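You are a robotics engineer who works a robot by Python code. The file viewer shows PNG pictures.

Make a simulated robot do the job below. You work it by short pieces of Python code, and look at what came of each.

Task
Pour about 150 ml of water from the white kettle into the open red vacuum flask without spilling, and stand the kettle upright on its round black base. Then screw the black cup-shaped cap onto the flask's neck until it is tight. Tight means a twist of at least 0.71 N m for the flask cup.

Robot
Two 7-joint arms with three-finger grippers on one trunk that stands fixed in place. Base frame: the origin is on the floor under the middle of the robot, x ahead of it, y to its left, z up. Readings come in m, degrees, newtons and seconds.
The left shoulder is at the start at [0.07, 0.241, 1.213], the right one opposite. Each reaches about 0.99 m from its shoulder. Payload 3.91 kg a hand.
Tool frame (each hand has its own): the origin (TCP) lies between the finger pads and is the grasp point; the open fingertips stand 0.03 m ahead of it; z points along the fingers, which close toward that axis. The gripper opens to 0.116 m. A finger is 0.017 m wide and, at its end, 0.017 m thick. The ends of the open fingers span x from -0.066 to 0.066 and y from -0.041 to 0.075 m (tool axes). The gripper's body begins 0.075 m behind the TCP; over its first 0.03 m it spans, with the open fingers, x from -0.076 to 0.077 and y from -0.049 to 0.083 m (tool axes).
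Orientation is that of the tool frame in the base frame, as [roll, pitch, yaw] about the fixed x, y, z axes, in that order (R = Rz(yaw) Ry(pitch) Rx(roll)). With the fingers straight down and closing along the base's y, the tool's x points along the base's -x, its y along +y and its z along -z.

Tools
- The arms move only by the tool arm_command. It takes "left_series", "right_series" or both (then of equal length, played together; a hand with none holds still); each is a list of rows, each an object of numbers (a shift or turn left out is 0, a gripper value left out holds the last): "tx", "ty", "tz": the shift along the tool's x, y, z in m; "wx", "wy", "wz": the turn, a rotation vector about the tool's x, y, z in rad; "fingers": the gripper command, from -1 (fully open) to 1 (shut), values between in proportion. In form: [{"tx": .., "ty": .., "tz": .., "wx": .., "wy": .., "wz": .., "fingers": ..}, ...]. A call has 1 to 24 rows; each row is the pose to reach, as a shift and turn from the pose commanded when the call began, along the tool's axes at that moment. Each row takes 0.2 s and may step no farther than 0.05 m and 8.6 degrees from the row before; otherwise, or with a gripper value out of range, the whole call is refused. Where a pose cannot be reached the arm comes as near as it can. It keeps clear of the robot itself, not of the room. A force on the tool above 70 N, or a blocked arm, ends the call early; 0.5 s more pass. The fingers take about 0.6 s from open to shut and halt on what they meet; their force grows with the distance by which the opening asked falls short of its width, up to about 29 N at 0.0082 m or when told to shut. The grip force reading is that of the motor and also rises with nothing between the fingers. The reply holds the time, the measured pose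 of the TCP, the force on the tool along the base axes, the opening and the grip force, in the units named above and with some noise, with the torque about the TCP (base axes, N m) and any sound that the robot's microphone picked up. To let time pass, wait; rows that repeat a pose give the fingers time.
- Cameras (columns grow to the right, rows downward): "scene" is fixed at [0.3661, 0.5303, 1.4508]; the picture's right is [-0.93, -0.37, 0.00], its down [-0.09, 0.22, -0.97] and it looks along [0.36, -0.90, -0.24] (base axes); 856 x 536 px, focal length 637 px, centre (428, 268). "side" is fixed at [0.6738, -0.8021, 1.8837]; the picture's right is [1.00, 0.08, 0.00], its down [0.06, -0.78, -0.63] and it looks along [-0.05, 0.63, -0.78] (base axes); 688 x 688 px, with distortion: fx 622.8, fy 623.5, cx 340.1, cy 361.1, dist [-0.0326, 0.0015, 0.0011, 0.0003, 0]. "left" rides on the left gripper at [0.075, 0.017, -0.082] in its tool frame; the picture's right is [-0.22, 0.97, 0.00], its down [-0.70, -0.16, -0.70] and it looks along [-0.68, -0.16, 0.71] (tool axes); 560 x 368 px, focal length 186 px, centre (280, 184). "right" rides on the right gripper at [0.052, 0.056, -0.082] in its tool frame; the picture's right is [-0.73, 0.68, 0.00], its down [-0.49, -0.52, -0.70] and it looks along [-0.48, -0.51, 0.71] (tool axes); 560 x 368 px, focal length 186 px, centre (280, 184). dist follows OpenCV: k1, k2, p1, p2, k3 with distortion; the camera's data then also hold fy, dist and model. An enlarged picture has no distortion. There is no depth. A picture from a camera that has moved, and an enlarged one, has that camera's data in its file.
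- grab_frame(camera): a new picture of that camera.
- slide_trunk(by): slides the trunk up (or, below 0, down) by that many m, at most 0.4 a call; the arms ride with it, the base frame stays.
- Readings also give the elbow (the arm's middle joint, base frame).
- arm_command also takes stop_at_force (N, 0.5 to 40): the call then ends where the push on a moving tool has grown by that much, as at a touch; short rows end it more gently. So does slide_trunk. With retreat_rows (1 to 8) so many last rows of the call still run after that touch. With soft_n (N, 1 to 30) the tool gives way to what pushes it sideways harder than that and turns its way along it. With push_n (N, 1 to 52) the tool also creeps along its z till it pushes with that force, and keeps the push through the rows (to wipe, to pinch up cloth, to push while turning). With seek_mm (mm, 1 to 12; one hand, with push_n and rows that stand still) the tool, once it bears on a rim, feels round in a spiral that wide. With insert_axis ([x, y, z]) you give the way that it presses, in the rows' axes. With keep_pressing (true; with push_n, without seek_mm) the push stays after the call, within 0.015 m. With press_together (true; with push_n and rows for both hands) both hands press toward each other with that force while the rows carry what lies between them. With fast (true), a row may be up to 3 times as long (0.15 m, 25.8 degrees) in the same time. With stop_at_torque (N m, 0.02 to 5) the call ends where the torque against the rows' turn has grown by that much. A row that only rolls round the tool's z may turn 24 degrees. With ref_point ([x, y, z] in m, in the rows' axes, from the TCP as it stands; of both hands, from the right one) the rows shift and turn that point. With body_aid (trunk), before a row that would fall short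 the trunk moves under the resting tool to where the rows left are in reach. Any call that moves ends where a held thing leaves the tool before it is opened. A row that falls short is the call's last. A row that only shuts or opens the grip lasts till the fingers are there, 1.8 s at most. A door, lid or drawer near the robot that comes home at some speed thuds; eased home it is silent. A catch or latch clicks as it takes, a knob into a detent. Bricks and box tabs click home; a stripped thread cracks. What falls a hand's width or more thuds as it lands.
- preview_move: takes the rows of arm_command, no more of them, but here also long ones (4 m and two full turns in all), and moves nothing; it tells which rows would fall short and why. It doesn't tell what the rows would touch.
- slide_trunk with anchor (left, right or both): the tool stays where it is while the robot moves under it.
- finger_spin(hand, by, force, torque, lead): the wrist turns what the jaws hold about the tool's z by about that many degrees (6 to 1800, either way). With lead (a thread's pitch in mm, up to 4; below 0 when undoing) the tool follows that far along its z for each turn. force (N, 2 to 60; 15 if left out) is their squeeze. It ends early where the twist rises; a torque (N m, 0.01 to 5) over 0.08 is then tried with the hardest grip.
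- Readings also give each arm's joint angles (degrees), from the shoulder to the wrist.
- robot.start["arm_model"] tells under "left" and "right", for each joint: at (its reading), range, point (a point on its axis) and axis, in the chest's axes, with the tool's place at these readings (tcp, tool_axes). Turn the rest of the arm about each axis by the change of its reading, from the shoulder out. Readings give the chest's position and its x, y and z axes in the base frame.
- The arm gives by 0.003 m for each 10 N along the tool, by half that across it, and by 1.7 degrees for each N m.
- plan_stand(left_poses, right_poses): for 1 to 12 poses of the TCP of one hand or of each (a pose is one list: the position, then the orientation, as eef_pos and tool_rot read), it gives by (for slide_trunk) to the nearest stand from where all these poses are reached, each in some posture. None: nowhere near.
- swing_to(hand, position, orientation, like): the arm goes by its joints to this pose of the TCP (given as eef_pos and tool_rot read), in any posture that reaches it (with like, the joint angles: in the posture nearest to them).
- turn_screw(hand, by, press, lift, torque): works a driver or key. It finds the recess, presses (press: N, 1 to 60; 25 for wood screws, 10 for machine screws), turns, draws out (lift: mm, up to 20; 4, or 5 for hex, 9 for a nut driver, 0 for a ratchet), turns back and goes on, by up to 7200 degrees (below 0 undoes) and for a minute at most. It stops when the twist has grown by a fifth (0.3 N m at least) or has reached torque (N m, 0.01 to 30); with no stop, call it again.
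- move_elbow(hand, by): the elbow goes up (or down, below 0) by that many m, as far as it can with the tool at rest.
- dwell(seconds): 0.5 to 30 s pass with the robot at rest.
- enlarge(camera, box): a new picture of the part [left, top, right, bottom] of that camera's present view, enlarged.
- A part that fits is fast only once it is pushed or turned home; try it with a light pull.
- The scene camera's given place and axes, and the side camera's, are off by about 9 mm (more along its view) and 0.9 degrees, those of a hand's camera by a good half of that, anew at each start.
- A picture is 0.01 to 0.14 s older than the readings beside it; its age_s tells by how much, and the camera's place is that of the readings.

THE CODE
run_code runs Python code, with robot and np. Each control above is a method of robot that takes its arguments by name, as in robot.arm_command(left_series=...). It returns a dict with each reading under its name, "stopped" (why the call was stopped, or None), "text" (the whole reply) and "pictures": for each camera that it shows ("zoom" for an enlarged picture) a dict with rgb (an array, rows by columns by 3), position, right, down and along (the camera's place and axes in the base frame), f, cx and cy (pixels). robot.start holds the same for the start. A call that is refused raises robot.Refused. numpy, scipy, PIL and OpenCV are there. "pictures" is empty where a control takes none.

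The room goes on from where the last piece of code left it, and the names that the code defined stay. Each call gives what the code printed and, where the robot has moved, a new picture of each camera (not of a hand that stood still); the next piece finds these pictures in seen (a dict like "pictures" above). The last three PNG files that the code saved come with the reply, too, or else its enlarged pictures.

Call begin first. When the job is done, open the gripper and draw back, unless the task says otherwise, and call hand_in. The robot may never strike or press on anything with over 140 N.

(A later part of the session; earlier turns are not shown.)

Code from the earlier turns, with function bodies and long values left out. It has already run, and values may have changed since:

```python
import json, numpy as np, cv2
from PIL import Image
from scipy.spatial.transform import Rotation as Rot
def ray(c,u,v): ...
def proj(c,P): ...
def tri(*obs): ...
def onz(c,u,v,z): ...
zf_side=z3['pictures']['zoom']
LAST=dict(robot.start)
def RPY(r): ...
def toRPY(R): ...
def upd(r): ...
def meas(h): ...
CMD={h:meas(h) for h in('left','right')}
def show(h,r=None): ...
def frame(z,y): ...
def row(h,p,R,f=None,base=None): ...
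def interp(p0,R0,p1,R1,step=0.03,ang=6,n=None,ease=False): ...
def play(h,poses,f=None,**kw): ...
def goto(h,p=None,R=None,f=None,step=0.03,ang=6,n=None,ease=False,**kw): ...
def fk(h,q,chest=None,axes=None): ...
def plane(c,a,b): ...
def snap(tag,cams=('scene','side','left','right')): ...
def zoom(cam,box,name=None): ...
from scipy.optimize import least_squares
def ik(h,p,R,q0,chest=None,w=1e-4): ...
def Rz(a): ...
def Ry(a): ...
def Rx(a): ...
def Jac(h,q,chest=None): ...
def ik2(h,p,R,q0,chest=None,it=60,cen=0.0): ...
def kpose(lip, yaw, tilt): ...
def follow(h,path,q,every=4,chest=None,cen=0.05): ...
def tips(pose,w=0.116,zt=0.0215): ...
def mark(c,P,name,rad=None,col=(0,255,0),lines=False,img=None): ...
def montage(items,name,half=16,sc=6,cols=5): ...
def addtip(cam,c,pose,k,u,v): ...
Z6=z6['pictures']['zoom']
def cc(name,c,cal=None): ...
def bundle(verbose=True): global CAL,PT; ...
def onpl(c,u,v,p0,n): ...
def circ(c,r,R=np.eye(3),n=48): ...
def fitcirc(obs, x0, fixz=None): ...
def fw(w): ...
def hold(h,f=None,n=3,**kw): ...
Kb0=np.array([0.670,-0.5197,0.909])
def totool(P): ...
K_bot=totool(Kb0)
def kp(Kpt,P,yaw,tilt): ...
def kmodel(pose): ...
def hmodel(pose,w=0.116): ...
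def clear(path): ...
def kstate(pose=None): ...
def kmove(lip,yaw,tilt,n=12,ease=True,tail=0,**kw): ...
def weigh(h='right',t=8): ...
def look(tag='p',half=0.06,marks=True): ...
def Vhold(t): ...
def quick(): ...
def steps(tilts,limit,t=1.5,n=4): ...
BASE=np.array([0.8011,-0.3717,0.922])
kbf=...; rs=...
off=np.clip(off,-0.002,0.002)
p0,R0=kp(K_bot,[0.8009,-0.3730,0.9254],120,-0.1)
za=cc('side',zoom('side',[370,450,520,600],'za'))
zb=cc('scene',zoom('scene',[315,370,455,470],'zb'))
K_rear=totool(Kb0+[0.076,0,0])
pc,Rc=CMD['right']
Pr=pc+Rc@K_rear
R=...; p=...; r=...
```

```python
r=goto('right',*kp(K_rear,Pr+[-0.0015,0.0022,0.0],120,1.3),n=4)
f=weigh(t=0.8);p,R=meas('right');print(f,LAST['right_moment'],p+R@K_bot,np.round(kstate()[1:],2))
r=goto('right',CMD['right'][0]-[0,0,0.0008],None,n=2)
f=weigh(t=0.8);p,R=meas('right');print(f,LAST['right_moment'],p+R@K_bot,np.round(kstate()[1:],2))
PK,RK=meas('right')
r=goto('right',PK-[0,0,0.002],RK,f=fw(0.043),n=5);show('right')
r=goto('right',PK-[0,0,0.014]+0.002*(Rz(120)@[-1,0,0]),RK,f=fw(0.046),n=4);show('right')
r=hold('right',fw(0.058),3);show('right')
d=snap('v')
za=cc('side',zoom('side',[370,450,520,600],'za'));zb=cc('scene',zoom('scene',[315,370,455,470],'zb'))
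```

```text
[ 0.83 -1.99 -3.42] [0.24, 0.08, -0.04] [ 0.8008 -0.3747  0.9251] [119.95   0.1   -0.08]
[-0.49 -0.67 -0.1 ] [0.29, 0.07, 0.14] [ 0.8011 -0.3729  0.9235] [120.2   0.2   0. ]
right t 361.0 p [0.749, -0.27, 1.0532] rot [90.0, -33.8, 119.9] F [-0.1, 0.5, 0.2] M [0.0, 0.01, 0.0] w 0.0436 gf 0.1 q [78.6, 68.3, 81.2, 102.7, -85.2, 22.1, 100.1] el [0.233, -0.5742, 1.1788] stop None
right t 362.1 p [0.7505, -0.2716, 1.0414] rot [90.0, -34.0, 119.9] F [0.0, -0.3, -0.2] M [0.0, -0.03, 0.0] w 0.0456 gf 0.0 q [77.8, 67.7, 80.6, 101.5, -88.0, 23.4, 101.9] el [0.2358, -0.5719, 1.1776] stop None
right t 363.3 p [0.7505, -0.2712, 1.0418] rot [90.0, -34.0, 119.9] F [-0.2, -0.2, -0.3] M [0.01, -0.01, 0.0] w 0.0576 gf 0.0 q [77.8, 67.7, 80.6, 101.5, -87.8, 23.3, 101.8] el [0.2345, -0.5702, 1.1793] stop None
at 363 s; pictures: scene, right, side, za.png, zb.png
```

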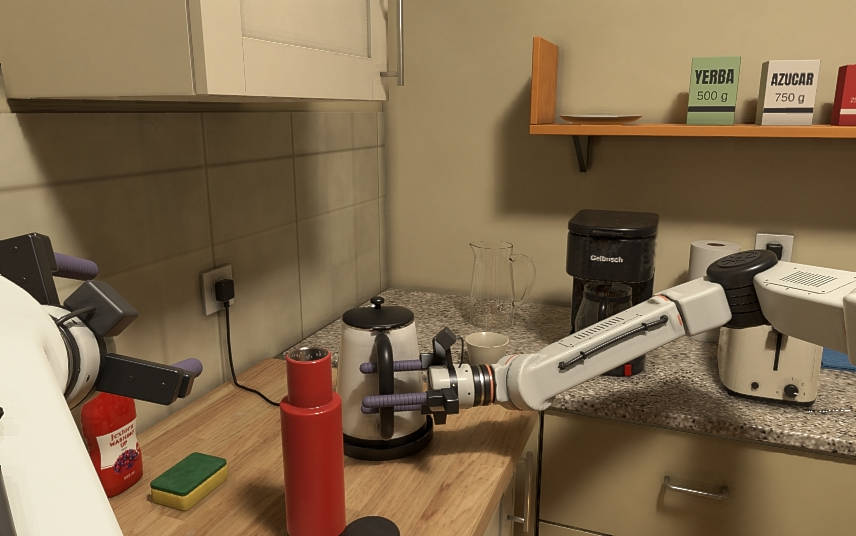

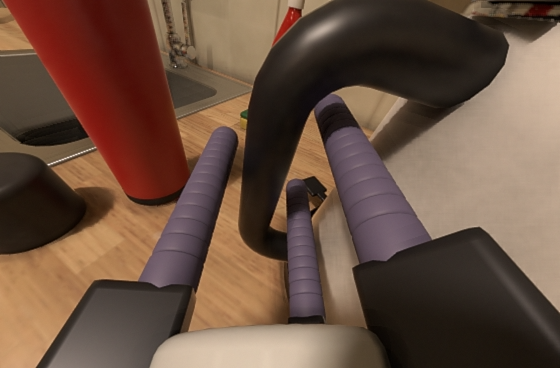

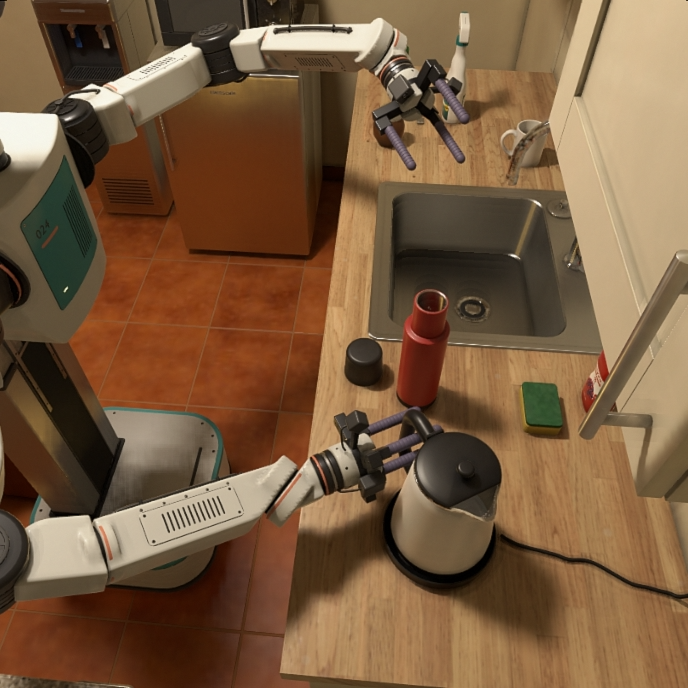

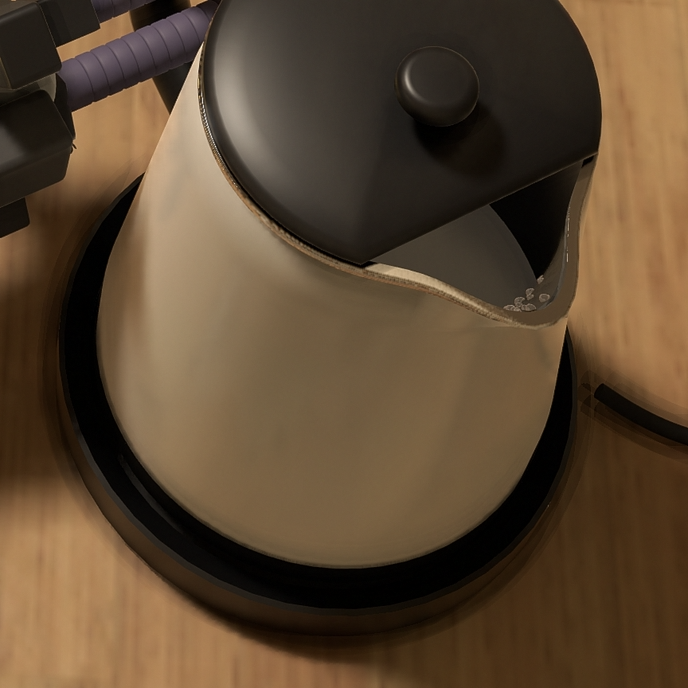

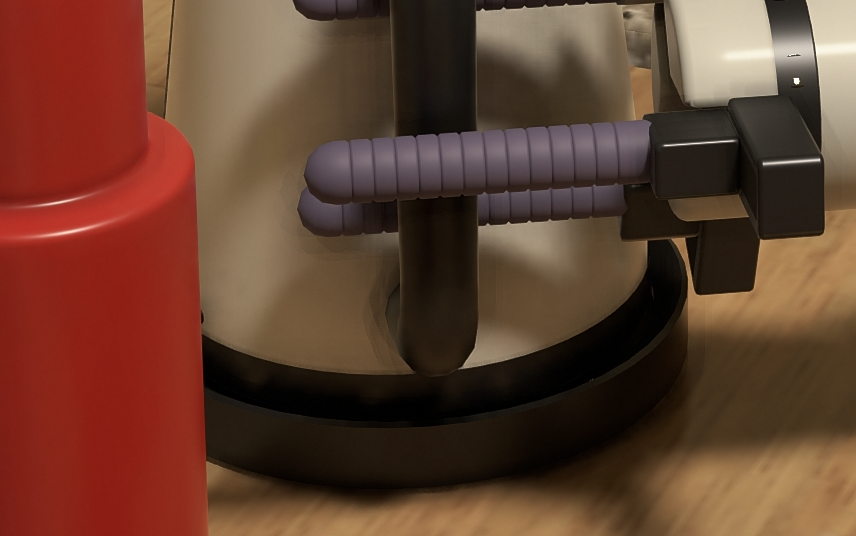

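```python
p,R=CMD['right']
r=goto('right',p-0.075*R[:,2],R,n=10,stop_at_force=3);show('right')
r=goto('right',p-0.09*R[:,2]+[0,0,0.2],R,n=14,ease=True);show('right')
d=snap('w')
za=cc('side',zoom('side',[370,400,530,600],'za'));zb=cc('scene',zoom('scene',[290,285,460,470],'zb'))
```

```text
right t 366.8 p [0.6855, -0.3079, 1.0422] rot [90.0, -34.0, 119.9] F [-1.1, 0.7, -0.1] M [-0.04, 0.01, 0.0] w 0.0576 gf 0.1 q [78.3, 78.7, 77.9, 110.7, -95.4, 25.1, 106.4] el [0.1703, -0.5967, 1.1895] stop None
right t 371.0 p [0.6727, -0.3172, 1.2418] rot [89.8, -33.7, 120.3] F [0.8, 0.5, 0.0] M [0.03, -0.02, 0.01] w 0.0576 gf 0.0 q [140.2, 84.7, 41.3, 118.2, -33.7, 1.9, 70.5] el [0.1227, -0.6076, 1.2469] stop None
at 371 s; pictures: scene, right, side, za.png, zb.png
```

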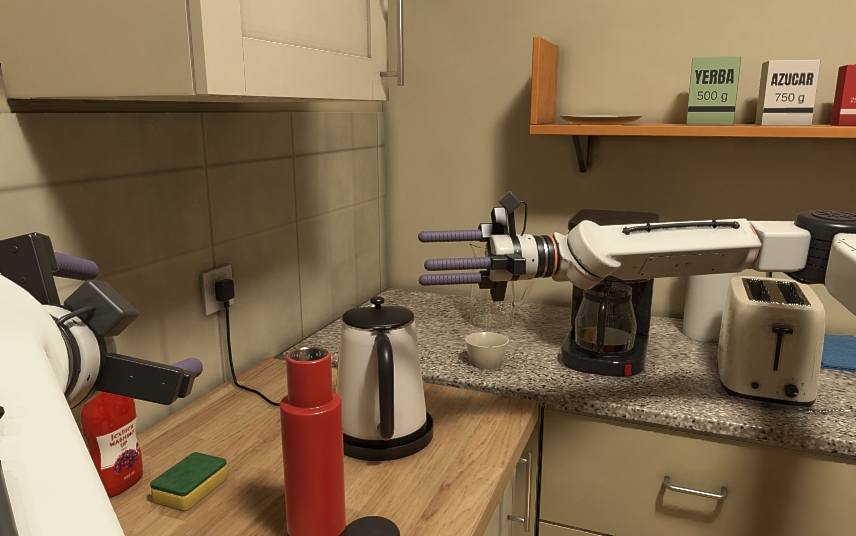

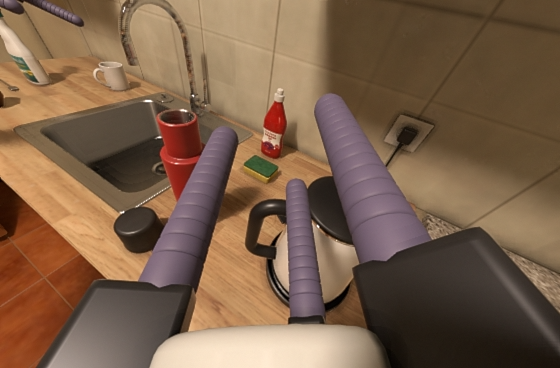

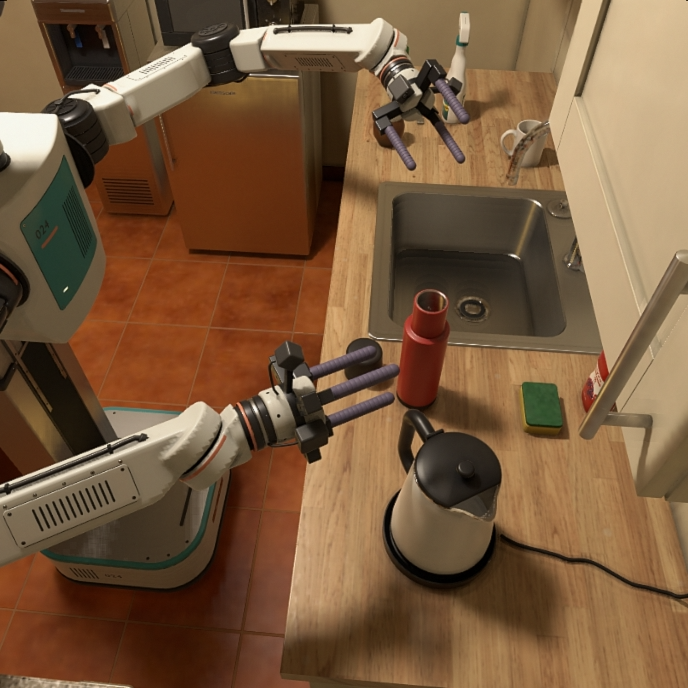

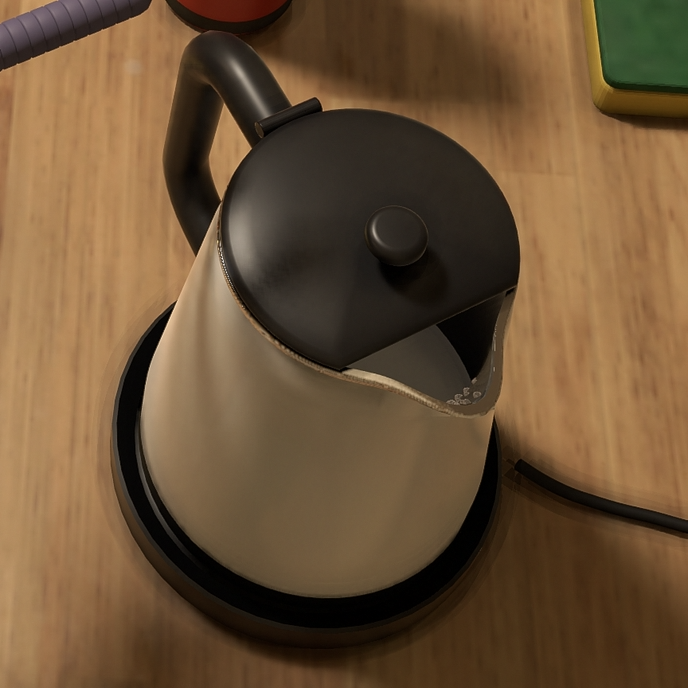

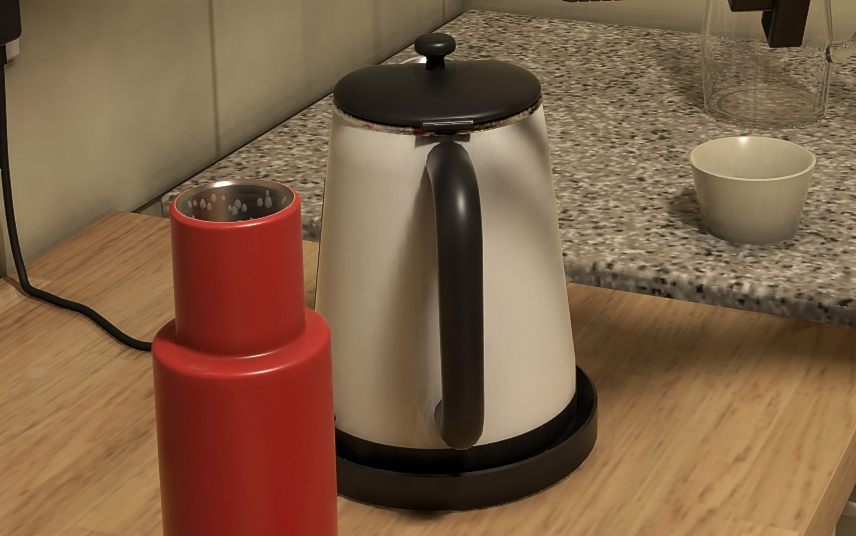

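```python
print('knob',tri((za,397,236),(zb,435,45)),'expected',np.r_[BASE[:2],0.925]+Rz(120)@[-0.0115,0,0.2216])
Zf=cc('side',zf_side);Z6c=cc('scene',Z6)
def silh(obs,x0):
    # rays tangent to a vertical cylinder
    def res(x):
        o_=[]
        for c,uv in obs:
            for u,v in uv:
                o,dd=ray(c,u,v);n=np.array([-dd[1],dd[0]]);n/=np.linalg.norm(n);o_.append(abs((x[:2]-o[:2])@n)-x[2])
        return o_
    s=least_squares(res,x0);return s.x,np.round(s.fun*1000,1)
print('body',silh([(Zf,[(355,290),(331,490),(555,275),(508,515)]),(Z6c,[(242,215),(259,500),(406,195),(417,490)]),(zb,[(153,370),(163,525),(331,350),(338,520)])],[0.763,-0.096,0.038]))
print('neck',silh([(Zf,[(402,160),(393,225),(550,165),(537,240)]),(Z6c,[(258,80),(263,165),(379,70),(382,150)])],[0.763,-0.096,0.028]))
zc=cc('side',zoom('side',[335,330,395,390],'zc'))
zd=cc('right',zoom('right',[105,195,175,265],'zd'))
zl=cc('left',zoom('left',[125,105,285,205]));Image.fromarray(np.rot90((255*(zl['rgb']/255.)**0.6).astype(np.uint8))).resize((552,840),Image.BICUBIC).save('zl.png')
Rcap=frame([0,0,-1],[np.cos(np.radians(155)),np.sin(np.radians(155)),0])
p,R=CMD['right'];Rd1=Rot.from_rotvec(np.radians(90)*np.cross(R[:,2],[0,0,-1])).as_matrix()@R
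print(Rd1)
print(robot.preview_move(right_series=[row('right',[0.6,-0.22,1.22],Rd1),row('right',[0.62,-0.1,1.2],Rcap),row('right',[0.66,-0.048,0.952],Rcap)])['text'])
```

```text
knob (array([ 0.8076, -0.3828,  1.1468]), array([0.0005, 0.0005])) expected [ 0.8069 -0.3817  1.1466]
body (array([ 0.7634, -0.0987,  0.038 ]), array([ 0.3, -0.1, -0.8,  1. , -0.1,  0.3, -0.1,  0. , -0.1, -0.2, -0.3,  0.1]))
neck (array([ 0.7636, -0.0994,  0.0273]), array([-0.1, -0.1, -0.5,  0.3,  0.1,  0.1,  0.2,  0.1]))
[[ 0.0591  0.9982 -0.0025]
 [ 0.9982 -0.0591 -0.0015]
 [-0.0016 -0.0024 -1.    ]]
right hand would fall short: row 2, 3 (row 2: joint 7 at its end (1 is at the shoulder); short by 0.044 m and 62.0 degrees; another posture of the arm reaches the last pose; with body_aid the robot looks for a place from which the rows are in reach)
at 371 s; pictures: scene, side, zc.png, zd.png, zl.png
```

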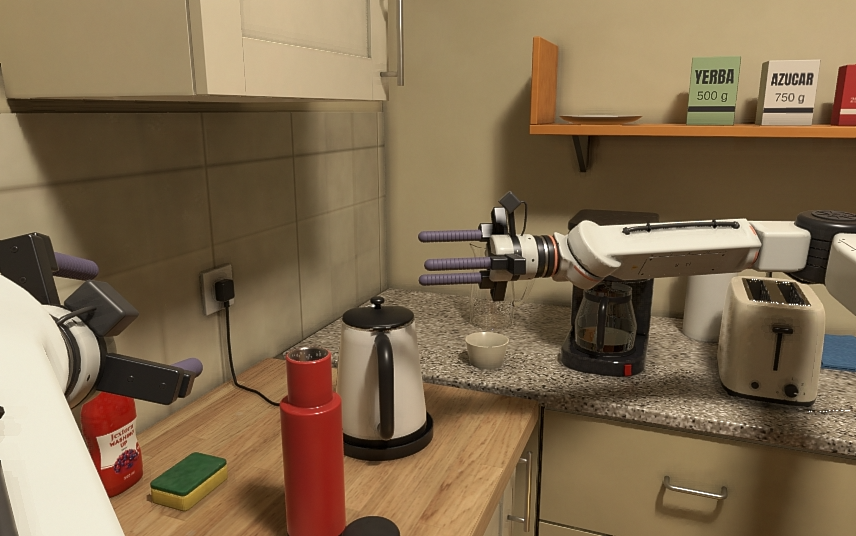

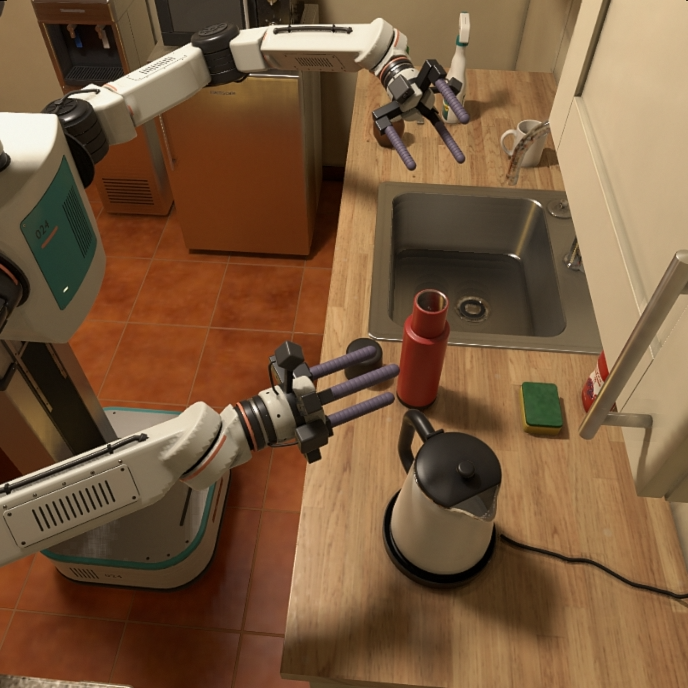

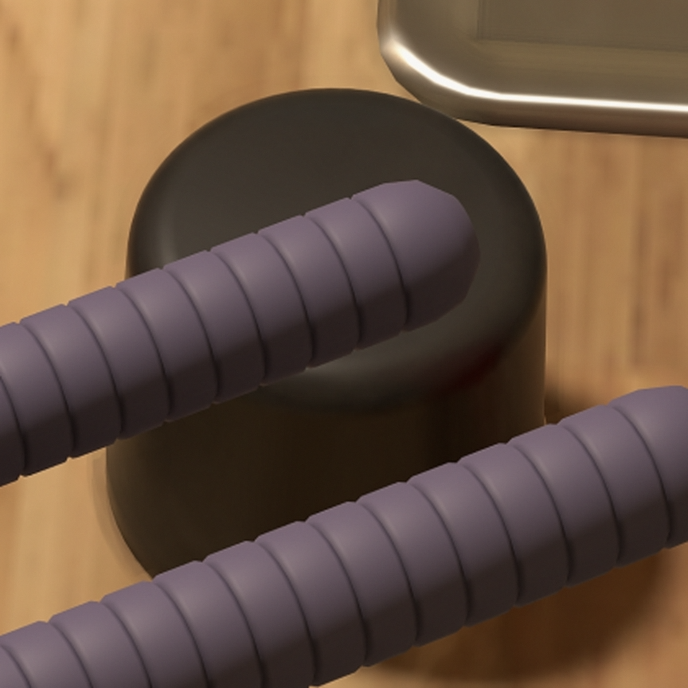

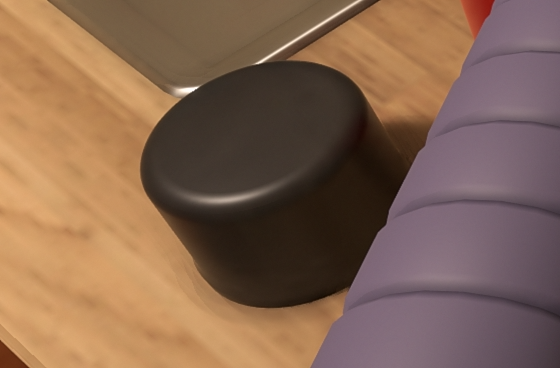

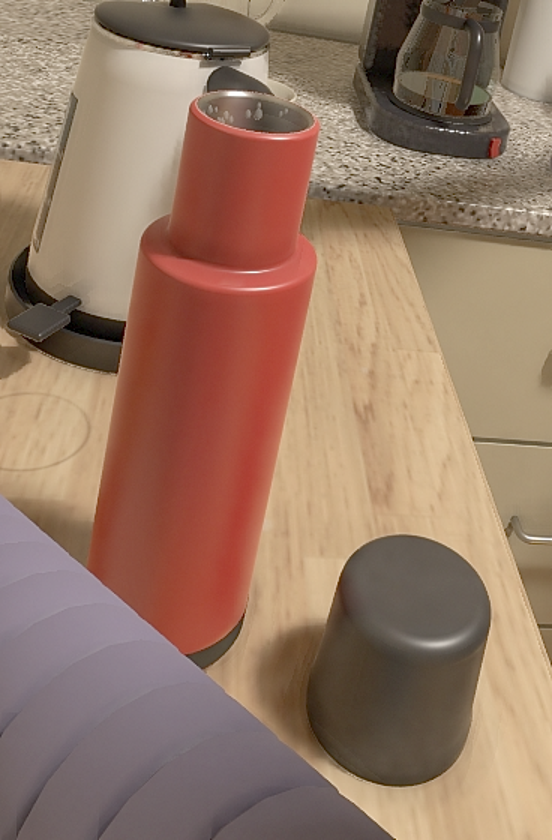

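```python
r=goto('right',[0.62,-0.25,1.25],None,n=8,ease=True);show('right')
r=goto('right',[0.6,-0.2,1.2],Rd1,f=-1,ease=True);show('right')
print(r['text'])
```

```text
right t 373.1 p [0.6205, -0.2516, 1.2496] rot [90.0, -33.7, 120.2] F [-0.3, -0.3, 0.0] M [-0.03, 0.0, -0.01] w 0.0576 gf 0.0 q [170.7, 79.1, 10.9, 131.2, -21.0, 16.0, 56.2] el [0.1166, -0.6038, 1.2862] stop None
right t 379.0 p [0.5997, -0.2014, 1.2001] rot [-179.7, -0.3, 86.7] F [0.6, -0.2, -0.1] M [0.02, -0.01, 0.05] w 0.116 gf 0.1 q [145.9, 32.2, 41.3, 94.1, 106.1, 95.1, -78.2] el [0.2743, -0.4208, 1.4769] stop None
time_s: 379.0
left_eef_pos: [0.7684, 0.1905, 1.2711]
left_tool_rot: [108.0, 12.2, 36.0]
left_contact_force: [0.5, -1.0, -0.1]
left_moment: [0.03, 0.0, 0.02]
left_grip_width: 0.116
left_gripper_force: 0.0
left_joint angles: [95.6, 55.8, 99.1, 84.7, -32.6, -49.2, -107.9]
left_elbow: [0.3002, 0.5309, 1.2486]
right_eef_pos: [0.5997, -0.2014, 1.2001]
right_tool_rot: [-179.7, -0.3, 86.7]
right_contact_force: [0.6, -0.2, -0.1]
right_moment: [0.02, -0.01, 0.05]
right_grip_width: 0.116
right_gripper_force: 0.1
right_joint angles: [145.9, 32.2, 41.3, 94.1, 106.1, 95.1, -78.2]
right_elbow: [0.2743, -0.4208, 1.4769]
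right joints allow a turn about the tool's z of: [280.0, -90.0]
trunk travel left (down, up): [-0.756, 0.084]
chest position: [0.0049, 0.0005, 1.22]
chest axes: [[1.0, 0.0, -0.0044], [0.0, 1.0, -0.0005], [0.0044, 0.0005, 1.0]]
at 379 s; pictures: scene, right, side
```

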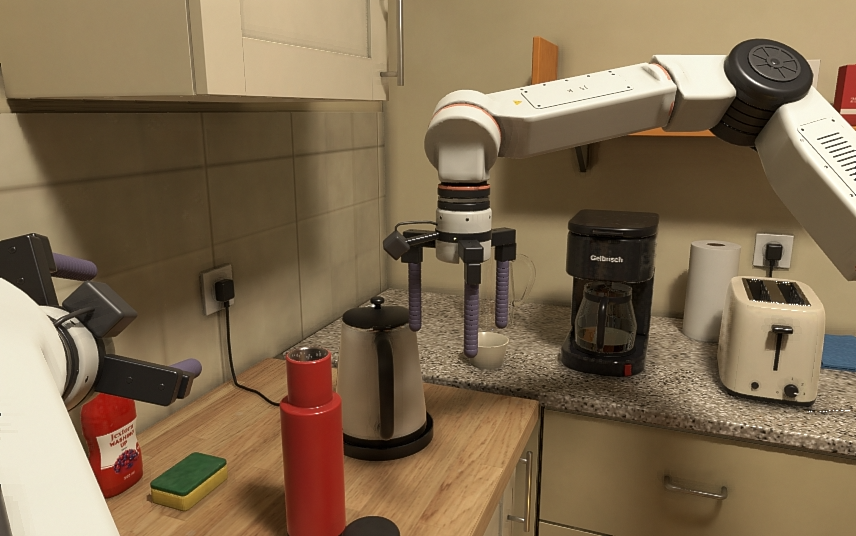

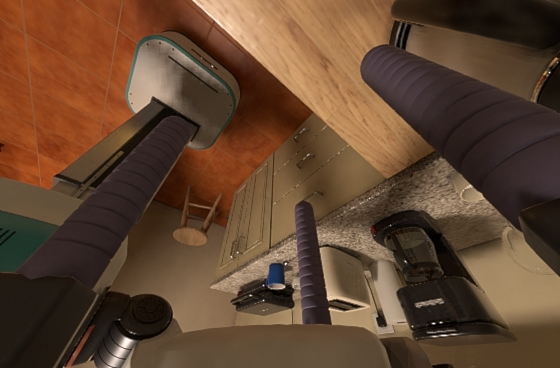

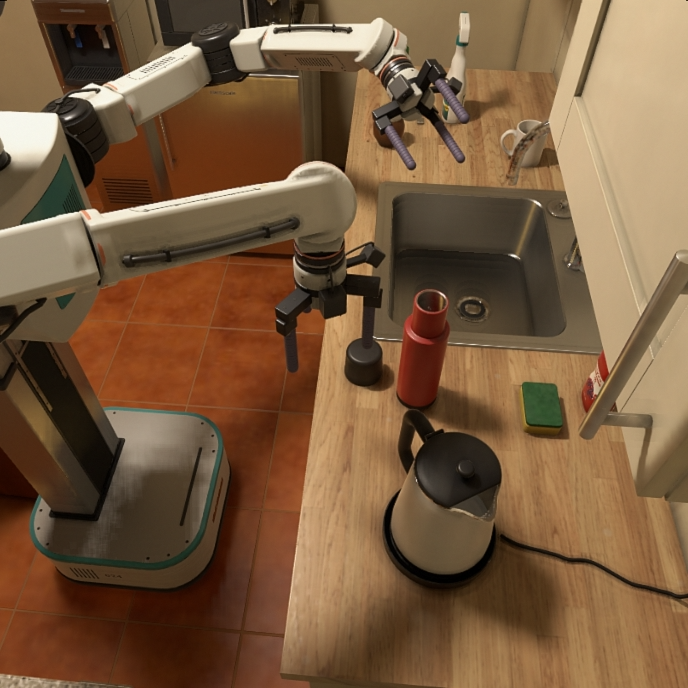

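```python
def Rdn(az): return frame([0,0,-1],[np.cos(np.radians(az)),np.sin(np.radians(az)),0])
r=goto('right',[0.6,-0.13,1.21],Rdn(-104),ang=7.5);show('right')
r=goto('right',[0.61,-0.045,1.21],Rdn(-205),ang=7.5);show('right')
CAP=np.array([0.660,-0.049])
r=goto('right',[0.645,-0.042,1.10],Rcap,n=10,ease=True);show('right')
d=snap('x')
```

```text
right t 382.1 p [0.6, -0.132, 1.2099] rot [-179.9, 0.1, -14.1] F [0.1, 0.7, -0.5] M [0.0, 0.01, -0.02] w 0.116 gf 0.1 q [149.3, 19.6, 36.9, 91.3, 120.1, 89.2, 24.1] el [0.2748, -0.3461, 1.509] stop None
right t 385.3 p [0.6094, -0.0457, 1.2104] rot [179.7, 0.1, -114.8] F [0.0, 0.3, -0.6] M [0.01, 0.0, 0.02] w 0.116 gf 0.0 q [150.3, 3.1, 31.4, 83.7, 137.1, 85.9, 122.3] el [0.2772, -0.2438, 1.5272] stop None
right t 387.8 p [0.6438, -0.0422, 1.1013] rot [179.7, 0.1, -114.6] F [0.0, 0.3, -0.4] M [0.03, -0.02, -0.01] w 0.116 gf 0.1 q [139.4, 1.8, 30.2, 83.3, 136.7, 73.6, 127.9] el [0.334, -0.2343, 1.4812] stop None
at 388 s; pictures: scene, right, side
```

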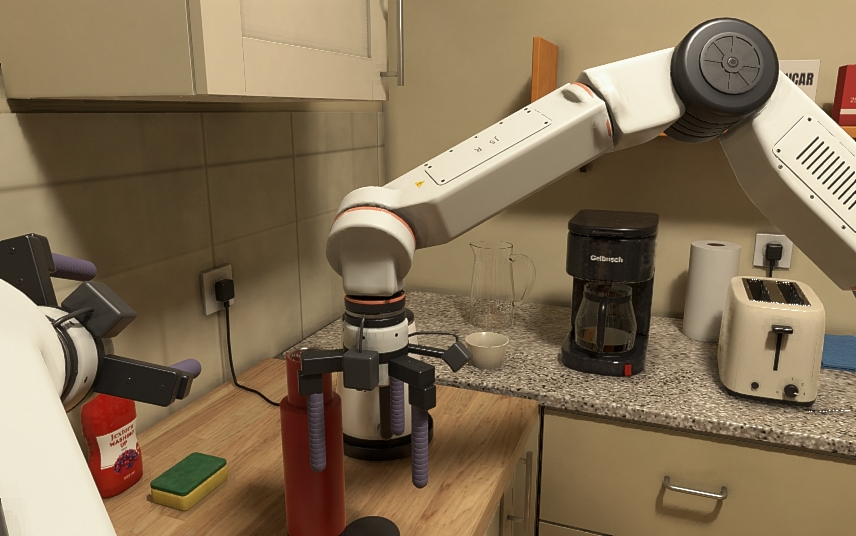

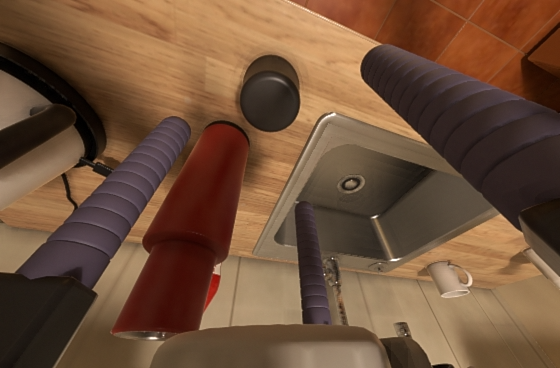

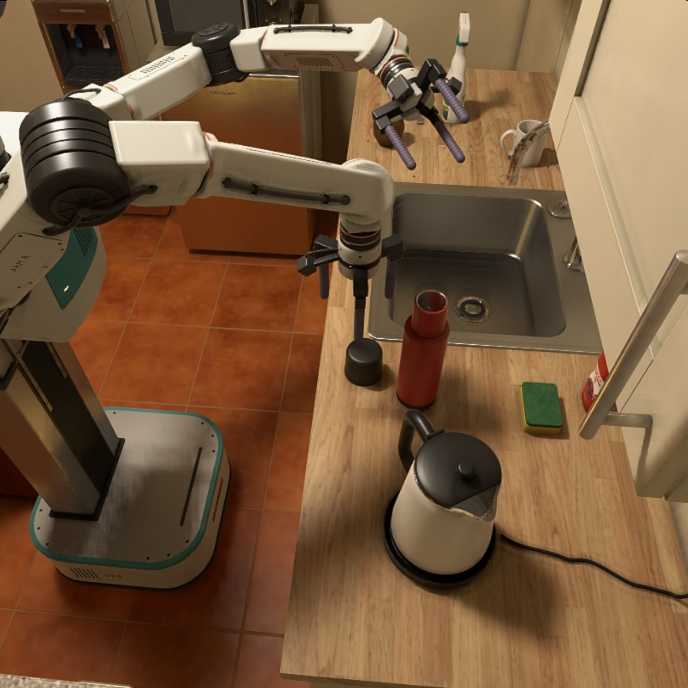

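```python
zr=cc('right',zoom('right',[215,45,335,140]))
zs_=cc('scene',zoom('scene',[330,480,420,536]))
CAPm=np.array([0.660,-0.049])
for z,n in((zr,'zr'),(zs_,'zs')):
    im=mark(z,circ([*CAPm,0.965],0.0345),None);mark(z,circ([*CAPm,0.913],0.0375),n,col=(255,0,0),img=im)
im=mark(Zf,circ([*CAPm,0.965],0.0345),None);mark(Zf,circ([*CAPm,0.913],0.0375),'zf',col=(255,0,0),img=im);
```

```text
at 388 s; pictures: zr.png, zs.png, zf.png
```

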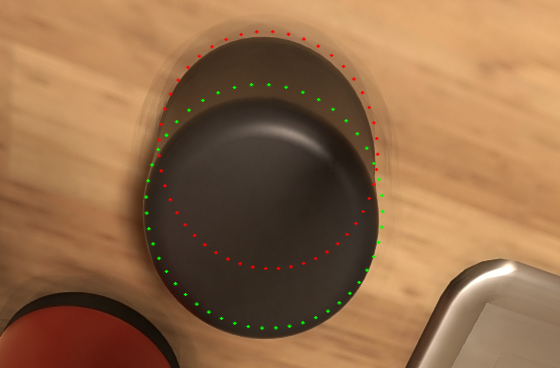

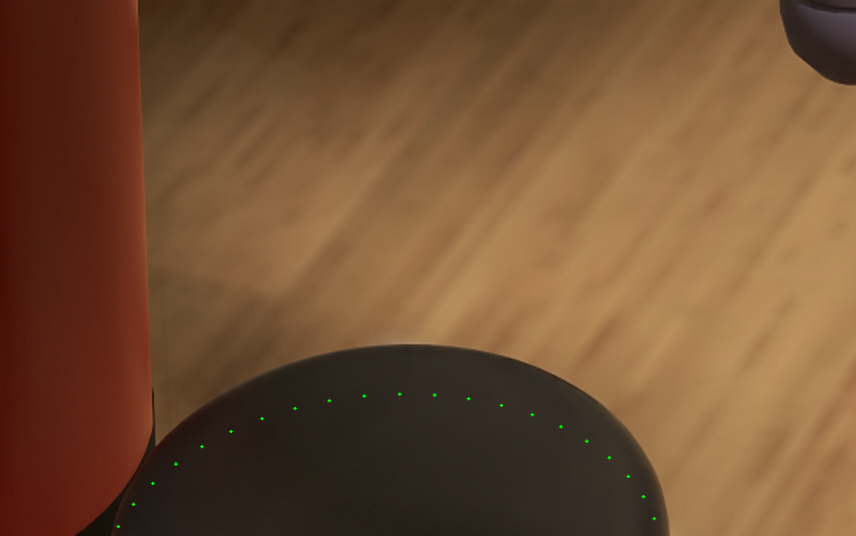

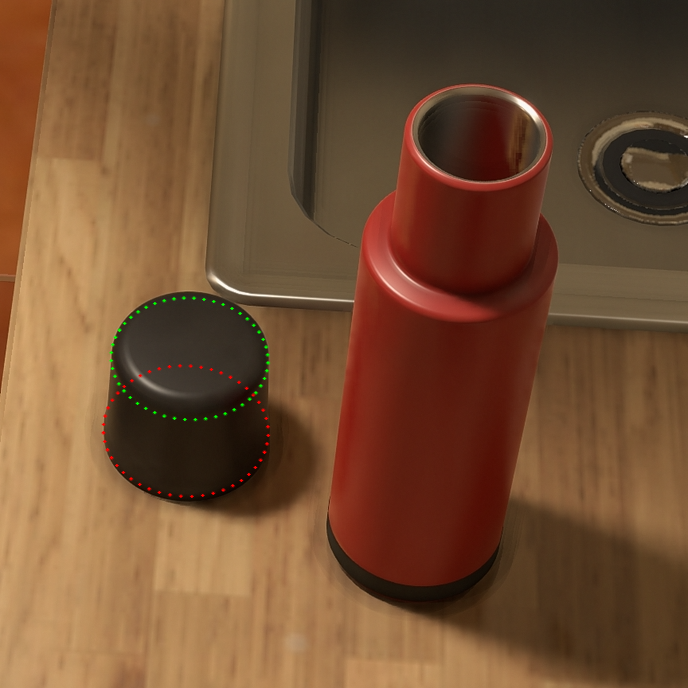

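```python
CAP=np.array([0.661,-0.050])
r=goto('right',[0.657,-0.048,1.03],Rcap,f=fw(0.098),n=8,stop_at_force=3);show('right')
if not r['stopped']:
    r=goto('right',[*CAP,0.960],Rcap,n=8,stop_at_force=3);show('right')
if not r['stopped']:
    r=hold('right',fw(0.076),2);r=hold('right',fw(0.066),3);show('right')
    r=hold('right',fw(0.055),3);show('right')
d=snap('y')
```

```text
right t 391.1 p [0.6565, -0.0476, 1.031] rot [179.8, 0.2, -114.9] F [0.2, 1.1, -0.7] M [-0.02, -0.01, 0.01] w 0.0981 gf 0.1 q [132.7, 1.4, 28.9, 83.1, 135.9, 66.0, 131.7] el [0.3615, -0.2342, 1.4481] stop None
right t 394.4 p [0.6599, -0.0499, 0.9617] rot [179.8, 0.2, -114.9] F [-0.9, -0.1, 0.1] M [0.0, -0.01, -0.02] w 0.0981 gf 0.1 q [126.3, -0.1, 27.0, 82.4, 136.4, 58.7, 134.7] el [0.3864, -0.2284, 1.4133] stop None
right t 396.6 p [0.6594, -0.0499, 0.9622] rot [-180.0, 0.4, -115.0] F [1.0, -0.8, 0.6] M [0.02, 0.04, -0.02] w 0.0715 gf 17.5 q [126.5, 0.0, 27.0, 82.7, 136.3, 58.4, 135.0] el [0.3838, -0.2286, 1.4151] stop None
right t 397.4 p [0.6594, -0.0501, 0.9621] rot [-179.9, 0.3, -115.0] F [0.4, 0.6, -0.1] M [0.0, 0.02, 0.03] w 0.071 gf 28.6 q [126.4, 0.0, 27.0, 82.6, 136.3, 58.6, 134.9] el [0.3871, -0.2265, 1.4182] stop None
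at 397 s; pictures: scene, right, side
```

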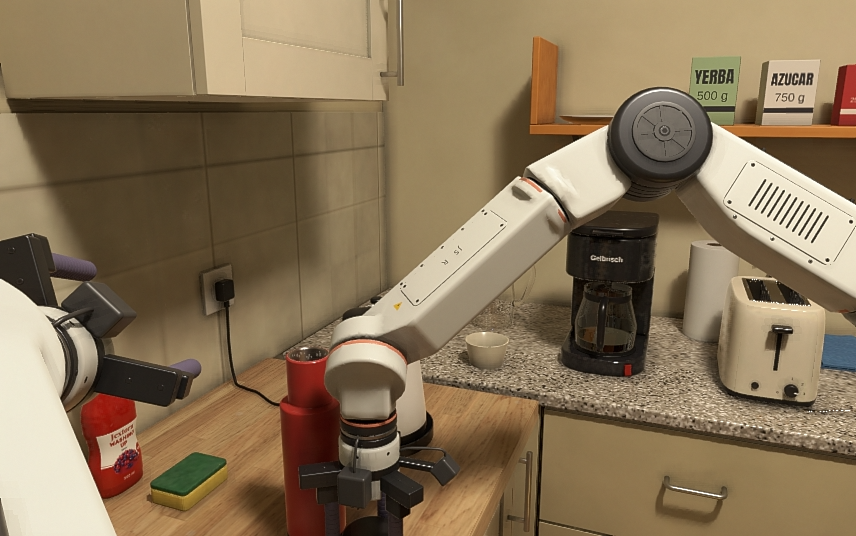

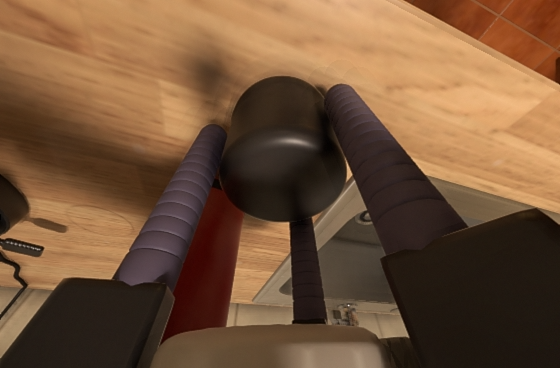

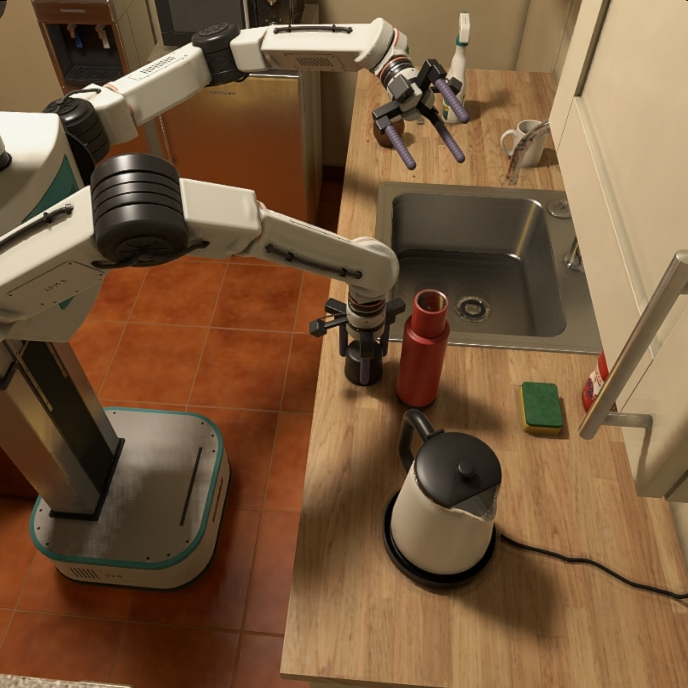

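```python
GC=meas('right')
r=goto('right',[0.655,-0.048,0.99],Rcap,n=4)
r=goto('right',[0.635,-0.06,1.25],Rcap,n=16,ease=True);show('right')
r=goto('right',[0.635,-0.11,1.25],Rdn(-70),ang=7.5);show('right')
r=goto('right',[0.635,-0.13,1.25],Rdn(55),ang=7.5);show('right')
print(weigh(t=3))
d=snap('z')
FL=np.array([0.7633,-0.098])
az=-60;zt=np.array([np.cos(np.radians(az)),np.sin(np.radians(az)),0]);lat=np.array([-zt[1],zt[0],0])
for side in(1,-1):
  for k in(0,120,-120):
    R_=frame(zt,side*lat)@Rz(k)
    P_=np.r_[FL,1.02]+side*lat*0.015
    path=interp(*CMD['left'],P_-0.14*zt+[0,0,0.1],R_,n=20)+interp(P_-0.14*zt+[0,0,0.1],R_,P_,R_,n=6)
    print(side,k,'cam',R_@[.075,.017,-.082],'rot',np.degrees(Rot.from_matrix(CMD['left'][1].T@R_).magnitude()).round())
    follow('left',path,LAST['left_joint angles'],every=100)
```

```text
right t 402.2 p [0.6336, -0.0606, 1.2521] rot [-179.9, 0.3, -115.0] F [-0.2, 0.0, -1.0] M [0.0, 0.03, -0.01] w 0.071 gf 27.9 q [149.4, 3.2, 30.5, 75.8, 134.2, 93.9, 116.0] el [0.2832, -0.2449, 1.5228] stop None
right t 406.4 p [0.6337, -0.1114, 1.2508] rot [-179.7, 0.1, 20.1] F [-0.1, 0.8, 0.0] M [-0.03, 0.02, 0.01] w 0.071 gf 28.7 q [142.7, 18.3, 45.5, 78.8, 111.0, 101.6, -14.4] el [0.309, -0.3363, 1.4912] stop None
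right t 410.2 p [0.6348, -0.1308, 1.2497] rot [179.8, -0.2, 145.2] F [0.9, -0.5, -1.2] M [0.02, -0.03, 0.0] w 0.071 gf 28.0 q [138.8, 23.9, 52.7, 79.9, 101.1, 106.5, -138.7] el [0.3154, -0.3685, 1.4679] stop None
[ 0.06 -0.03 -0.5 ]
1 0 cam [-0.0263  0.0795 -0.075 ] rot 78.0
25 [ 0.7763 -0.0905  1.02  ] [  61.   25.  106.   76.   -6.  -15. -102.] 0.0 el [0.381  0.3722 1.058 ] wr [0.6637 0.1043 1.02  ] dq 5
1 120 cam [0.0079 0.0992 0.0522] rot 47.0
25 [ 0.7763 -0.0905  1.02  ] [  39.    9.  147.   76.  -76.  -38. -172.] 0.0016 el [0.3241 0.2851 0.9487] wr [0.6638 0.1043 1.0199] dq 11
1 -120 cam [-0.1046  0.0343  0.0228] rot 163.0
10 [0.735  0.1024 1.1875] [  48.   42.  146.  103.  -85.  -42. -172.] 0.0199 el [0.3036 0.4761 1.0457] wr [0.5961 0.2775 1.2135] dq 25
11 [0.7318 0.0944 1.18  ] [  45.   40.  147.  103.  -86.  -43. -172.] 0.0695 el [0.3011 0.4647 1.0282] wr [0.5934 0.2653 1.1953] dq 3
12 [0.7286 0.0865 1.1725] [  43.   39.  147.  104.  -87.  -41. -172.] 0.12 el [0.2983 0.4588 1.0183] wr [0.5907 0.2559 1.181 ] dq 2
13 [0.7254 0.0785 1.165 ] [  42.   37.  147.  104.  -87.  -41. -172.] 0.1713 el [0.2956 0.4526 1.0089] wr [0.5882 0.2469 1.1677] dq 2
14 [0.7222 0.0706 1.1575] [  40.   36.  147.  104.  -88.  -40. -172.] 0.223 el [0.2929 0.4459 0.9996] wr [0.5857 0.2378 1.1548] dq 2
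15 [0.719  0.0626 1.15  ] [  39.   35.  147.  104.  -88.  -40. -172.] 0.2747 el [0.2901 0.4386 0.9904] wr [0.5832 0.2285 1.1424] dq 1
16 [0.7158 0.0546 1.1425] [  37.   33.  147.  105.  -88.  -40. -172.] 0.3259 el [0.2874 0.431  0.9815] wr [0.5805 0.2191 1.1308] dq 1
17 [0.7127 0.0467 1.135 ] [  36.   32.  147.  105.  -88.  -40. -172.] 0.3764 el [0.2846 0.4231 0.973 ] wr [0.5778 0.2097 1.12  ] dq 1
18 [0.7095 0.0387 1.1275] [  35.   31.  147.  105.  -88.  -40. -172.] 0.426 el [0.2819 0.4152 0.9651] wr [0.5751 0.2005 1.1102] dq 1
19 [0.7063 0.0307 1.12  ] [  34.   29.  147.  105.  -88.  -41. -172.] 0.4747 el [0.2793 0.4072 0.9578] wr [0.5726 0.1916 1.1014] dq 1
20 [0.718  0.0105 1.1033] [  34.   25.  147.  101.  -88.  -41. -172.] 0.4901 el [0.286  0.3844 0.9498] wr [0.5861 0.1751 1.0889] dq 4
21 [ 0.7296 -0.0097  1.0867] [  34.   21.  147.   97.  -89.  -41. -172.] 0.5071 el [0.2918 0.3612 0.9434] wr [0.5988 0.1576 1.0753] dq 4
22 [ 0.7413 -0.0299  1.07  ] [  34.   18.  147.   93.  -89.  -41. -172.] 0.5255 el [0.2969 0.3378 0.9384] wr [0.6109 0.1389 1.0608] dq 4
23 [ 0.753  -0.0501  1.0533] [  35.   14.  147.   89.  -89.  -40. -172.] 0.545 el [0.3015 0.3143 0.9351] wr [0.6221 0.119  1.0456] dq 4
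24 [ 0.7646 -0.0703  1.0367] [  35.   10.  147.   84.  -89.  -40. -172.] 0.5657 el [0.3057 0.2906 0.9335] wr [0.6322 0.0977 1.0299] dq 5
25 [ 0.7763 -0.0905  1.02  ] [  35.    7.  147.   79.  -89.  -39. -172.] 0.5873 el [0.3096 0.2667 0.9337] wr [0.6412 0.075  1.0139] dq 5
-1 0 cam [-0.0557  0.0625  0.075 ] rot 104.0
14 [0.7027 0.0593 1.1575] [  49.   46.  135.  106.  -80.  -29. -172.] 0.0019 el [0.2956 0.4915 1.0571] wr [0.5785 0.2464 1.1714] dq 15
15 [0.6982 0.0506 1.15  ] [  39.   37.  147.  106.  -84.  -39. -172.] 0.0243 el [0.2885 0.4503 0.9994] wr [0.5753 0.2358 1.1572] dq 12
16 [0.6938 0.0419 1.1425] [  38.   35.  147.  107.  -85.  -39. -172.] 0.0607 el [0.2851 0.4412 0.9878] wr [0.5715 0.224  1.1426] dq 2
17 [0.6893 0.0332 1.135 ] [  36.   34.  147.  107.  -85.  -39. -172.] 0.0963 el [0.2814 0.432  0.9771] wr [0.5674 0.2126 1.1293] dq 2
18 [0.6848 0.0245 1.1275] [  34.   32.  147.  107.  -86.  -40. -172.] 0.1314 el [0.2776 0.4229 0.967 ] wr [0.5633 0.2017 1.1173] dq 2
19 [0.6803 0.0157 1.12  ] [  33.   30.  147.  107.  -86.  -40. -172.] 0.1661 el [0.2737 0.4137 0.9576] wr [0.5593 0.1912 1.1062] dq 2
20 [ 0.692  -0.0045  1.1033] [  33.   26.  147.  104.  -87.  -40. -172.] 0.177 el [0.2799 0.3905 0.9483] wr [0.572  0.1745 1.0936] dq 4
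21 [ 0.7036 -0.0247  1.0867] [  33.   22.  147.  100.  -88.  -40. -172.] 0.1915 el [0.2851 0.367  0.9406] wr [0.5845 0.157  1.0798] dq 4
22 [ 0.7153 -0.0449  1.07  ] [  33.   19.  147.   96.  -88.  -40. -172.] 0.2088 el [0.2897 0.3431 0.9346] wr [0.5966 0.1383 1.065 ] dq 4
23 [ 0.727  -0.0651  1.0533] [  33.   15.  147.   92.  -89.  -40. -172.] 0.228 el [0.2938 0.3189 0.9302] wr [0.6079 0.1182 1.0493] dq 4
24 [ 0.7386 -0.0853  1.0367] [  33.   11.  147.   87.  -89.  -40. -172.] 0.2488 el [0.2976 0.2945 0.9277] wr [0.6184 0.0967 1.033 ] dq 5
25 [ 0.7503 -0.1055  1.02  ] [  34.    7.  147.   82.  -88.  -39. -172.] 0.2708 el [0.3013 0.2699 0.9272] wr [0.6279 0.0738 1.0165] dq 5
-1 120 cam [-0.0899  0.0428 -0.0522] rot 137.0
25 [ 0.7503 -0.1055  1.02  ] [ 63.  27. 101.  81.  16. -10. -65.] 0.0 el [0.382  0.3816 1.068 ] wr [0.6378 0.0894 1.02  ] dq 5
-1 -120 cam [ 0.0226  0.1077 -0.0228] rot 24.0
25 [ 0.7503 -0.1055  1.02  ] [  52.   24.  117.   81.  -48.  -14. -130.] 0.0 el [0.3587 0.3636 1.0155] wr [0.6377 0.0893 1.02  ] dq 5
at 413 s; pictures: scene, right, side
```

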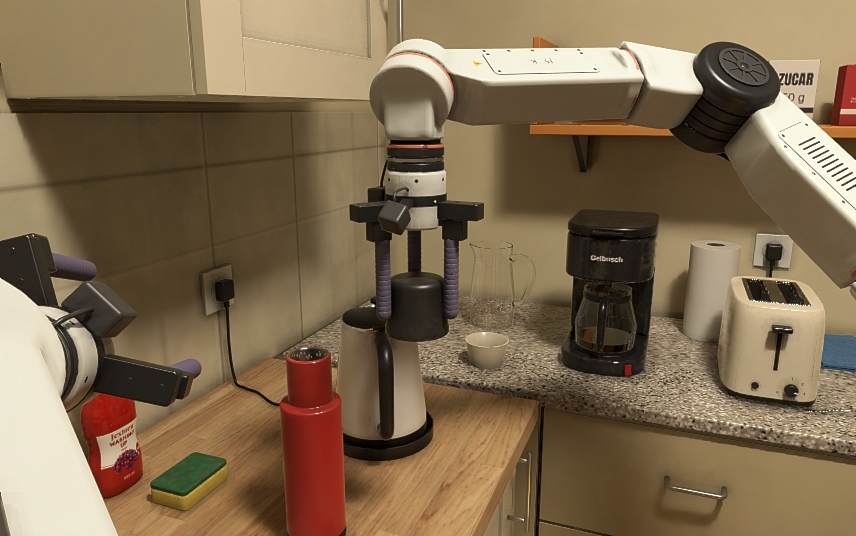

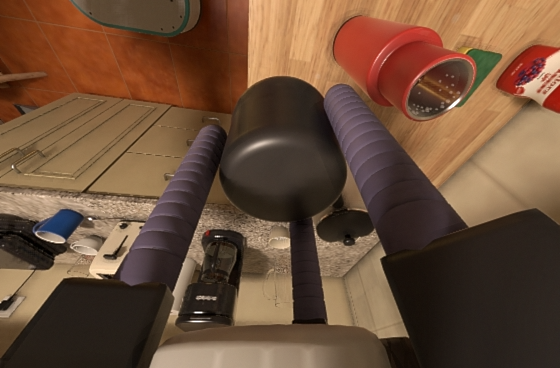

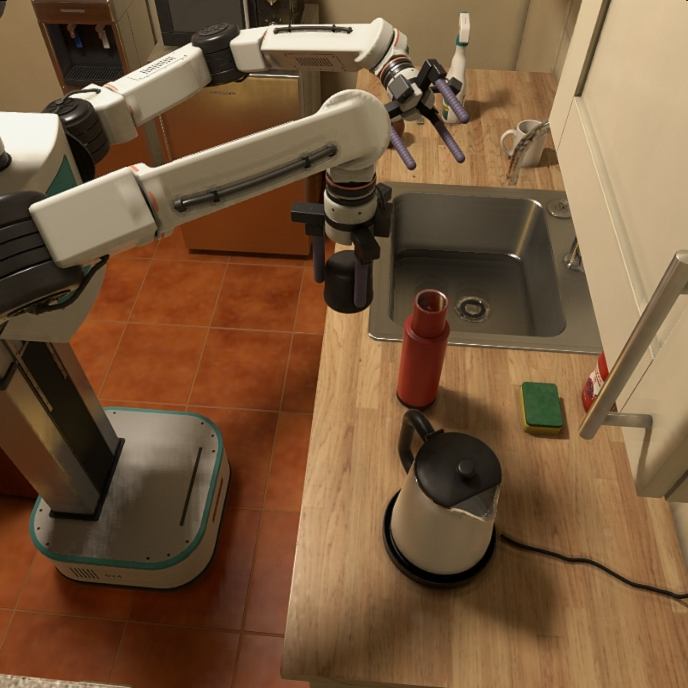

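```python
r=upd(robot.slide_trunk(by=0.06));print(r['stopped'],r['chest position'],r['trunk travel left (down, up)'])
for h in('left','right'):
    CMD[h]=(CMD[h][0]+[0,0,0.06],CMD[h][1]);show(h)
u=-lat;RF=frame(zt,u)@Rz(-120)
PF=np.r_[FL,1.02]-0.0163*u+0.005*zt
pre=PF-0.125*zt
print(robot.preview_move(left_series=[row('left',pre+[0,0.02,0.1],RF),row('left',pre,RF),row('left',PF,RF)])['text'])
r=goto('left',pre+[0,0.03,0.1],RF,ease=True);show('left')
r=goto('left',pre,RF,n=12,stop_at_force=5);show('left')
d=snap('aa')
```

```text
None [0.0056, 0.002, 1.2785] [-0.816, 0.024]
left t 414.5 p [0.7688, 0.1917, 1.3303] rot [108.1, 12.3, 36.0] F [-0.4, 0.3, -0.4] M [0.0, -0.01, 0.02] w 0.116 gf 0.1 q [95.6, 55.8, 99.2, 84.7, -32.7, -49.3, -107.8] el [0.3031, 0.5291, 1.306] stop None
right t 414.5 p [0.6347, -0.13, 1.3092] rot [179.9, -0.3, 145.0] F [0.3, 0.3, -0.5] M [-0.01, -0.01, -0.03] w 0.071 gf 28.4 q [138.9, 23.8, 52.5, 79.9, 101.4, 106.2, -138.5] el [0.3154, -0.3653, 1.5251] stop None
every row is in reach
left t 417.8 p [0.7151, 0.0449, 1.1224] rot [90.0, 29.9, 30.2] F [-0.3, -0.8, -0.3] M [-0.04, 0.0, 0.02] w 0.116 gf 0.1 q [53.4, 47.1, 116.7, 97.8, -24.6, -17.5, -140.8] el [0.299, 0.4926, 1.1268] stop None
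left t 422.9 p [0.7164, 0.016, 1.0211] rot [90.0, 30.0, 30.3] F [0.1, 0.7, 0.0] M [-0.01, -0.04, -0.01] w 0.116 gf 0.1 q [41.4, 37.6, 122.9, 88.9, -24.7, -22.1, -151.3] el [0.2875, 0.4467, 1.0574] stop None
at 423 s; pictures: scene, right, left, side
```

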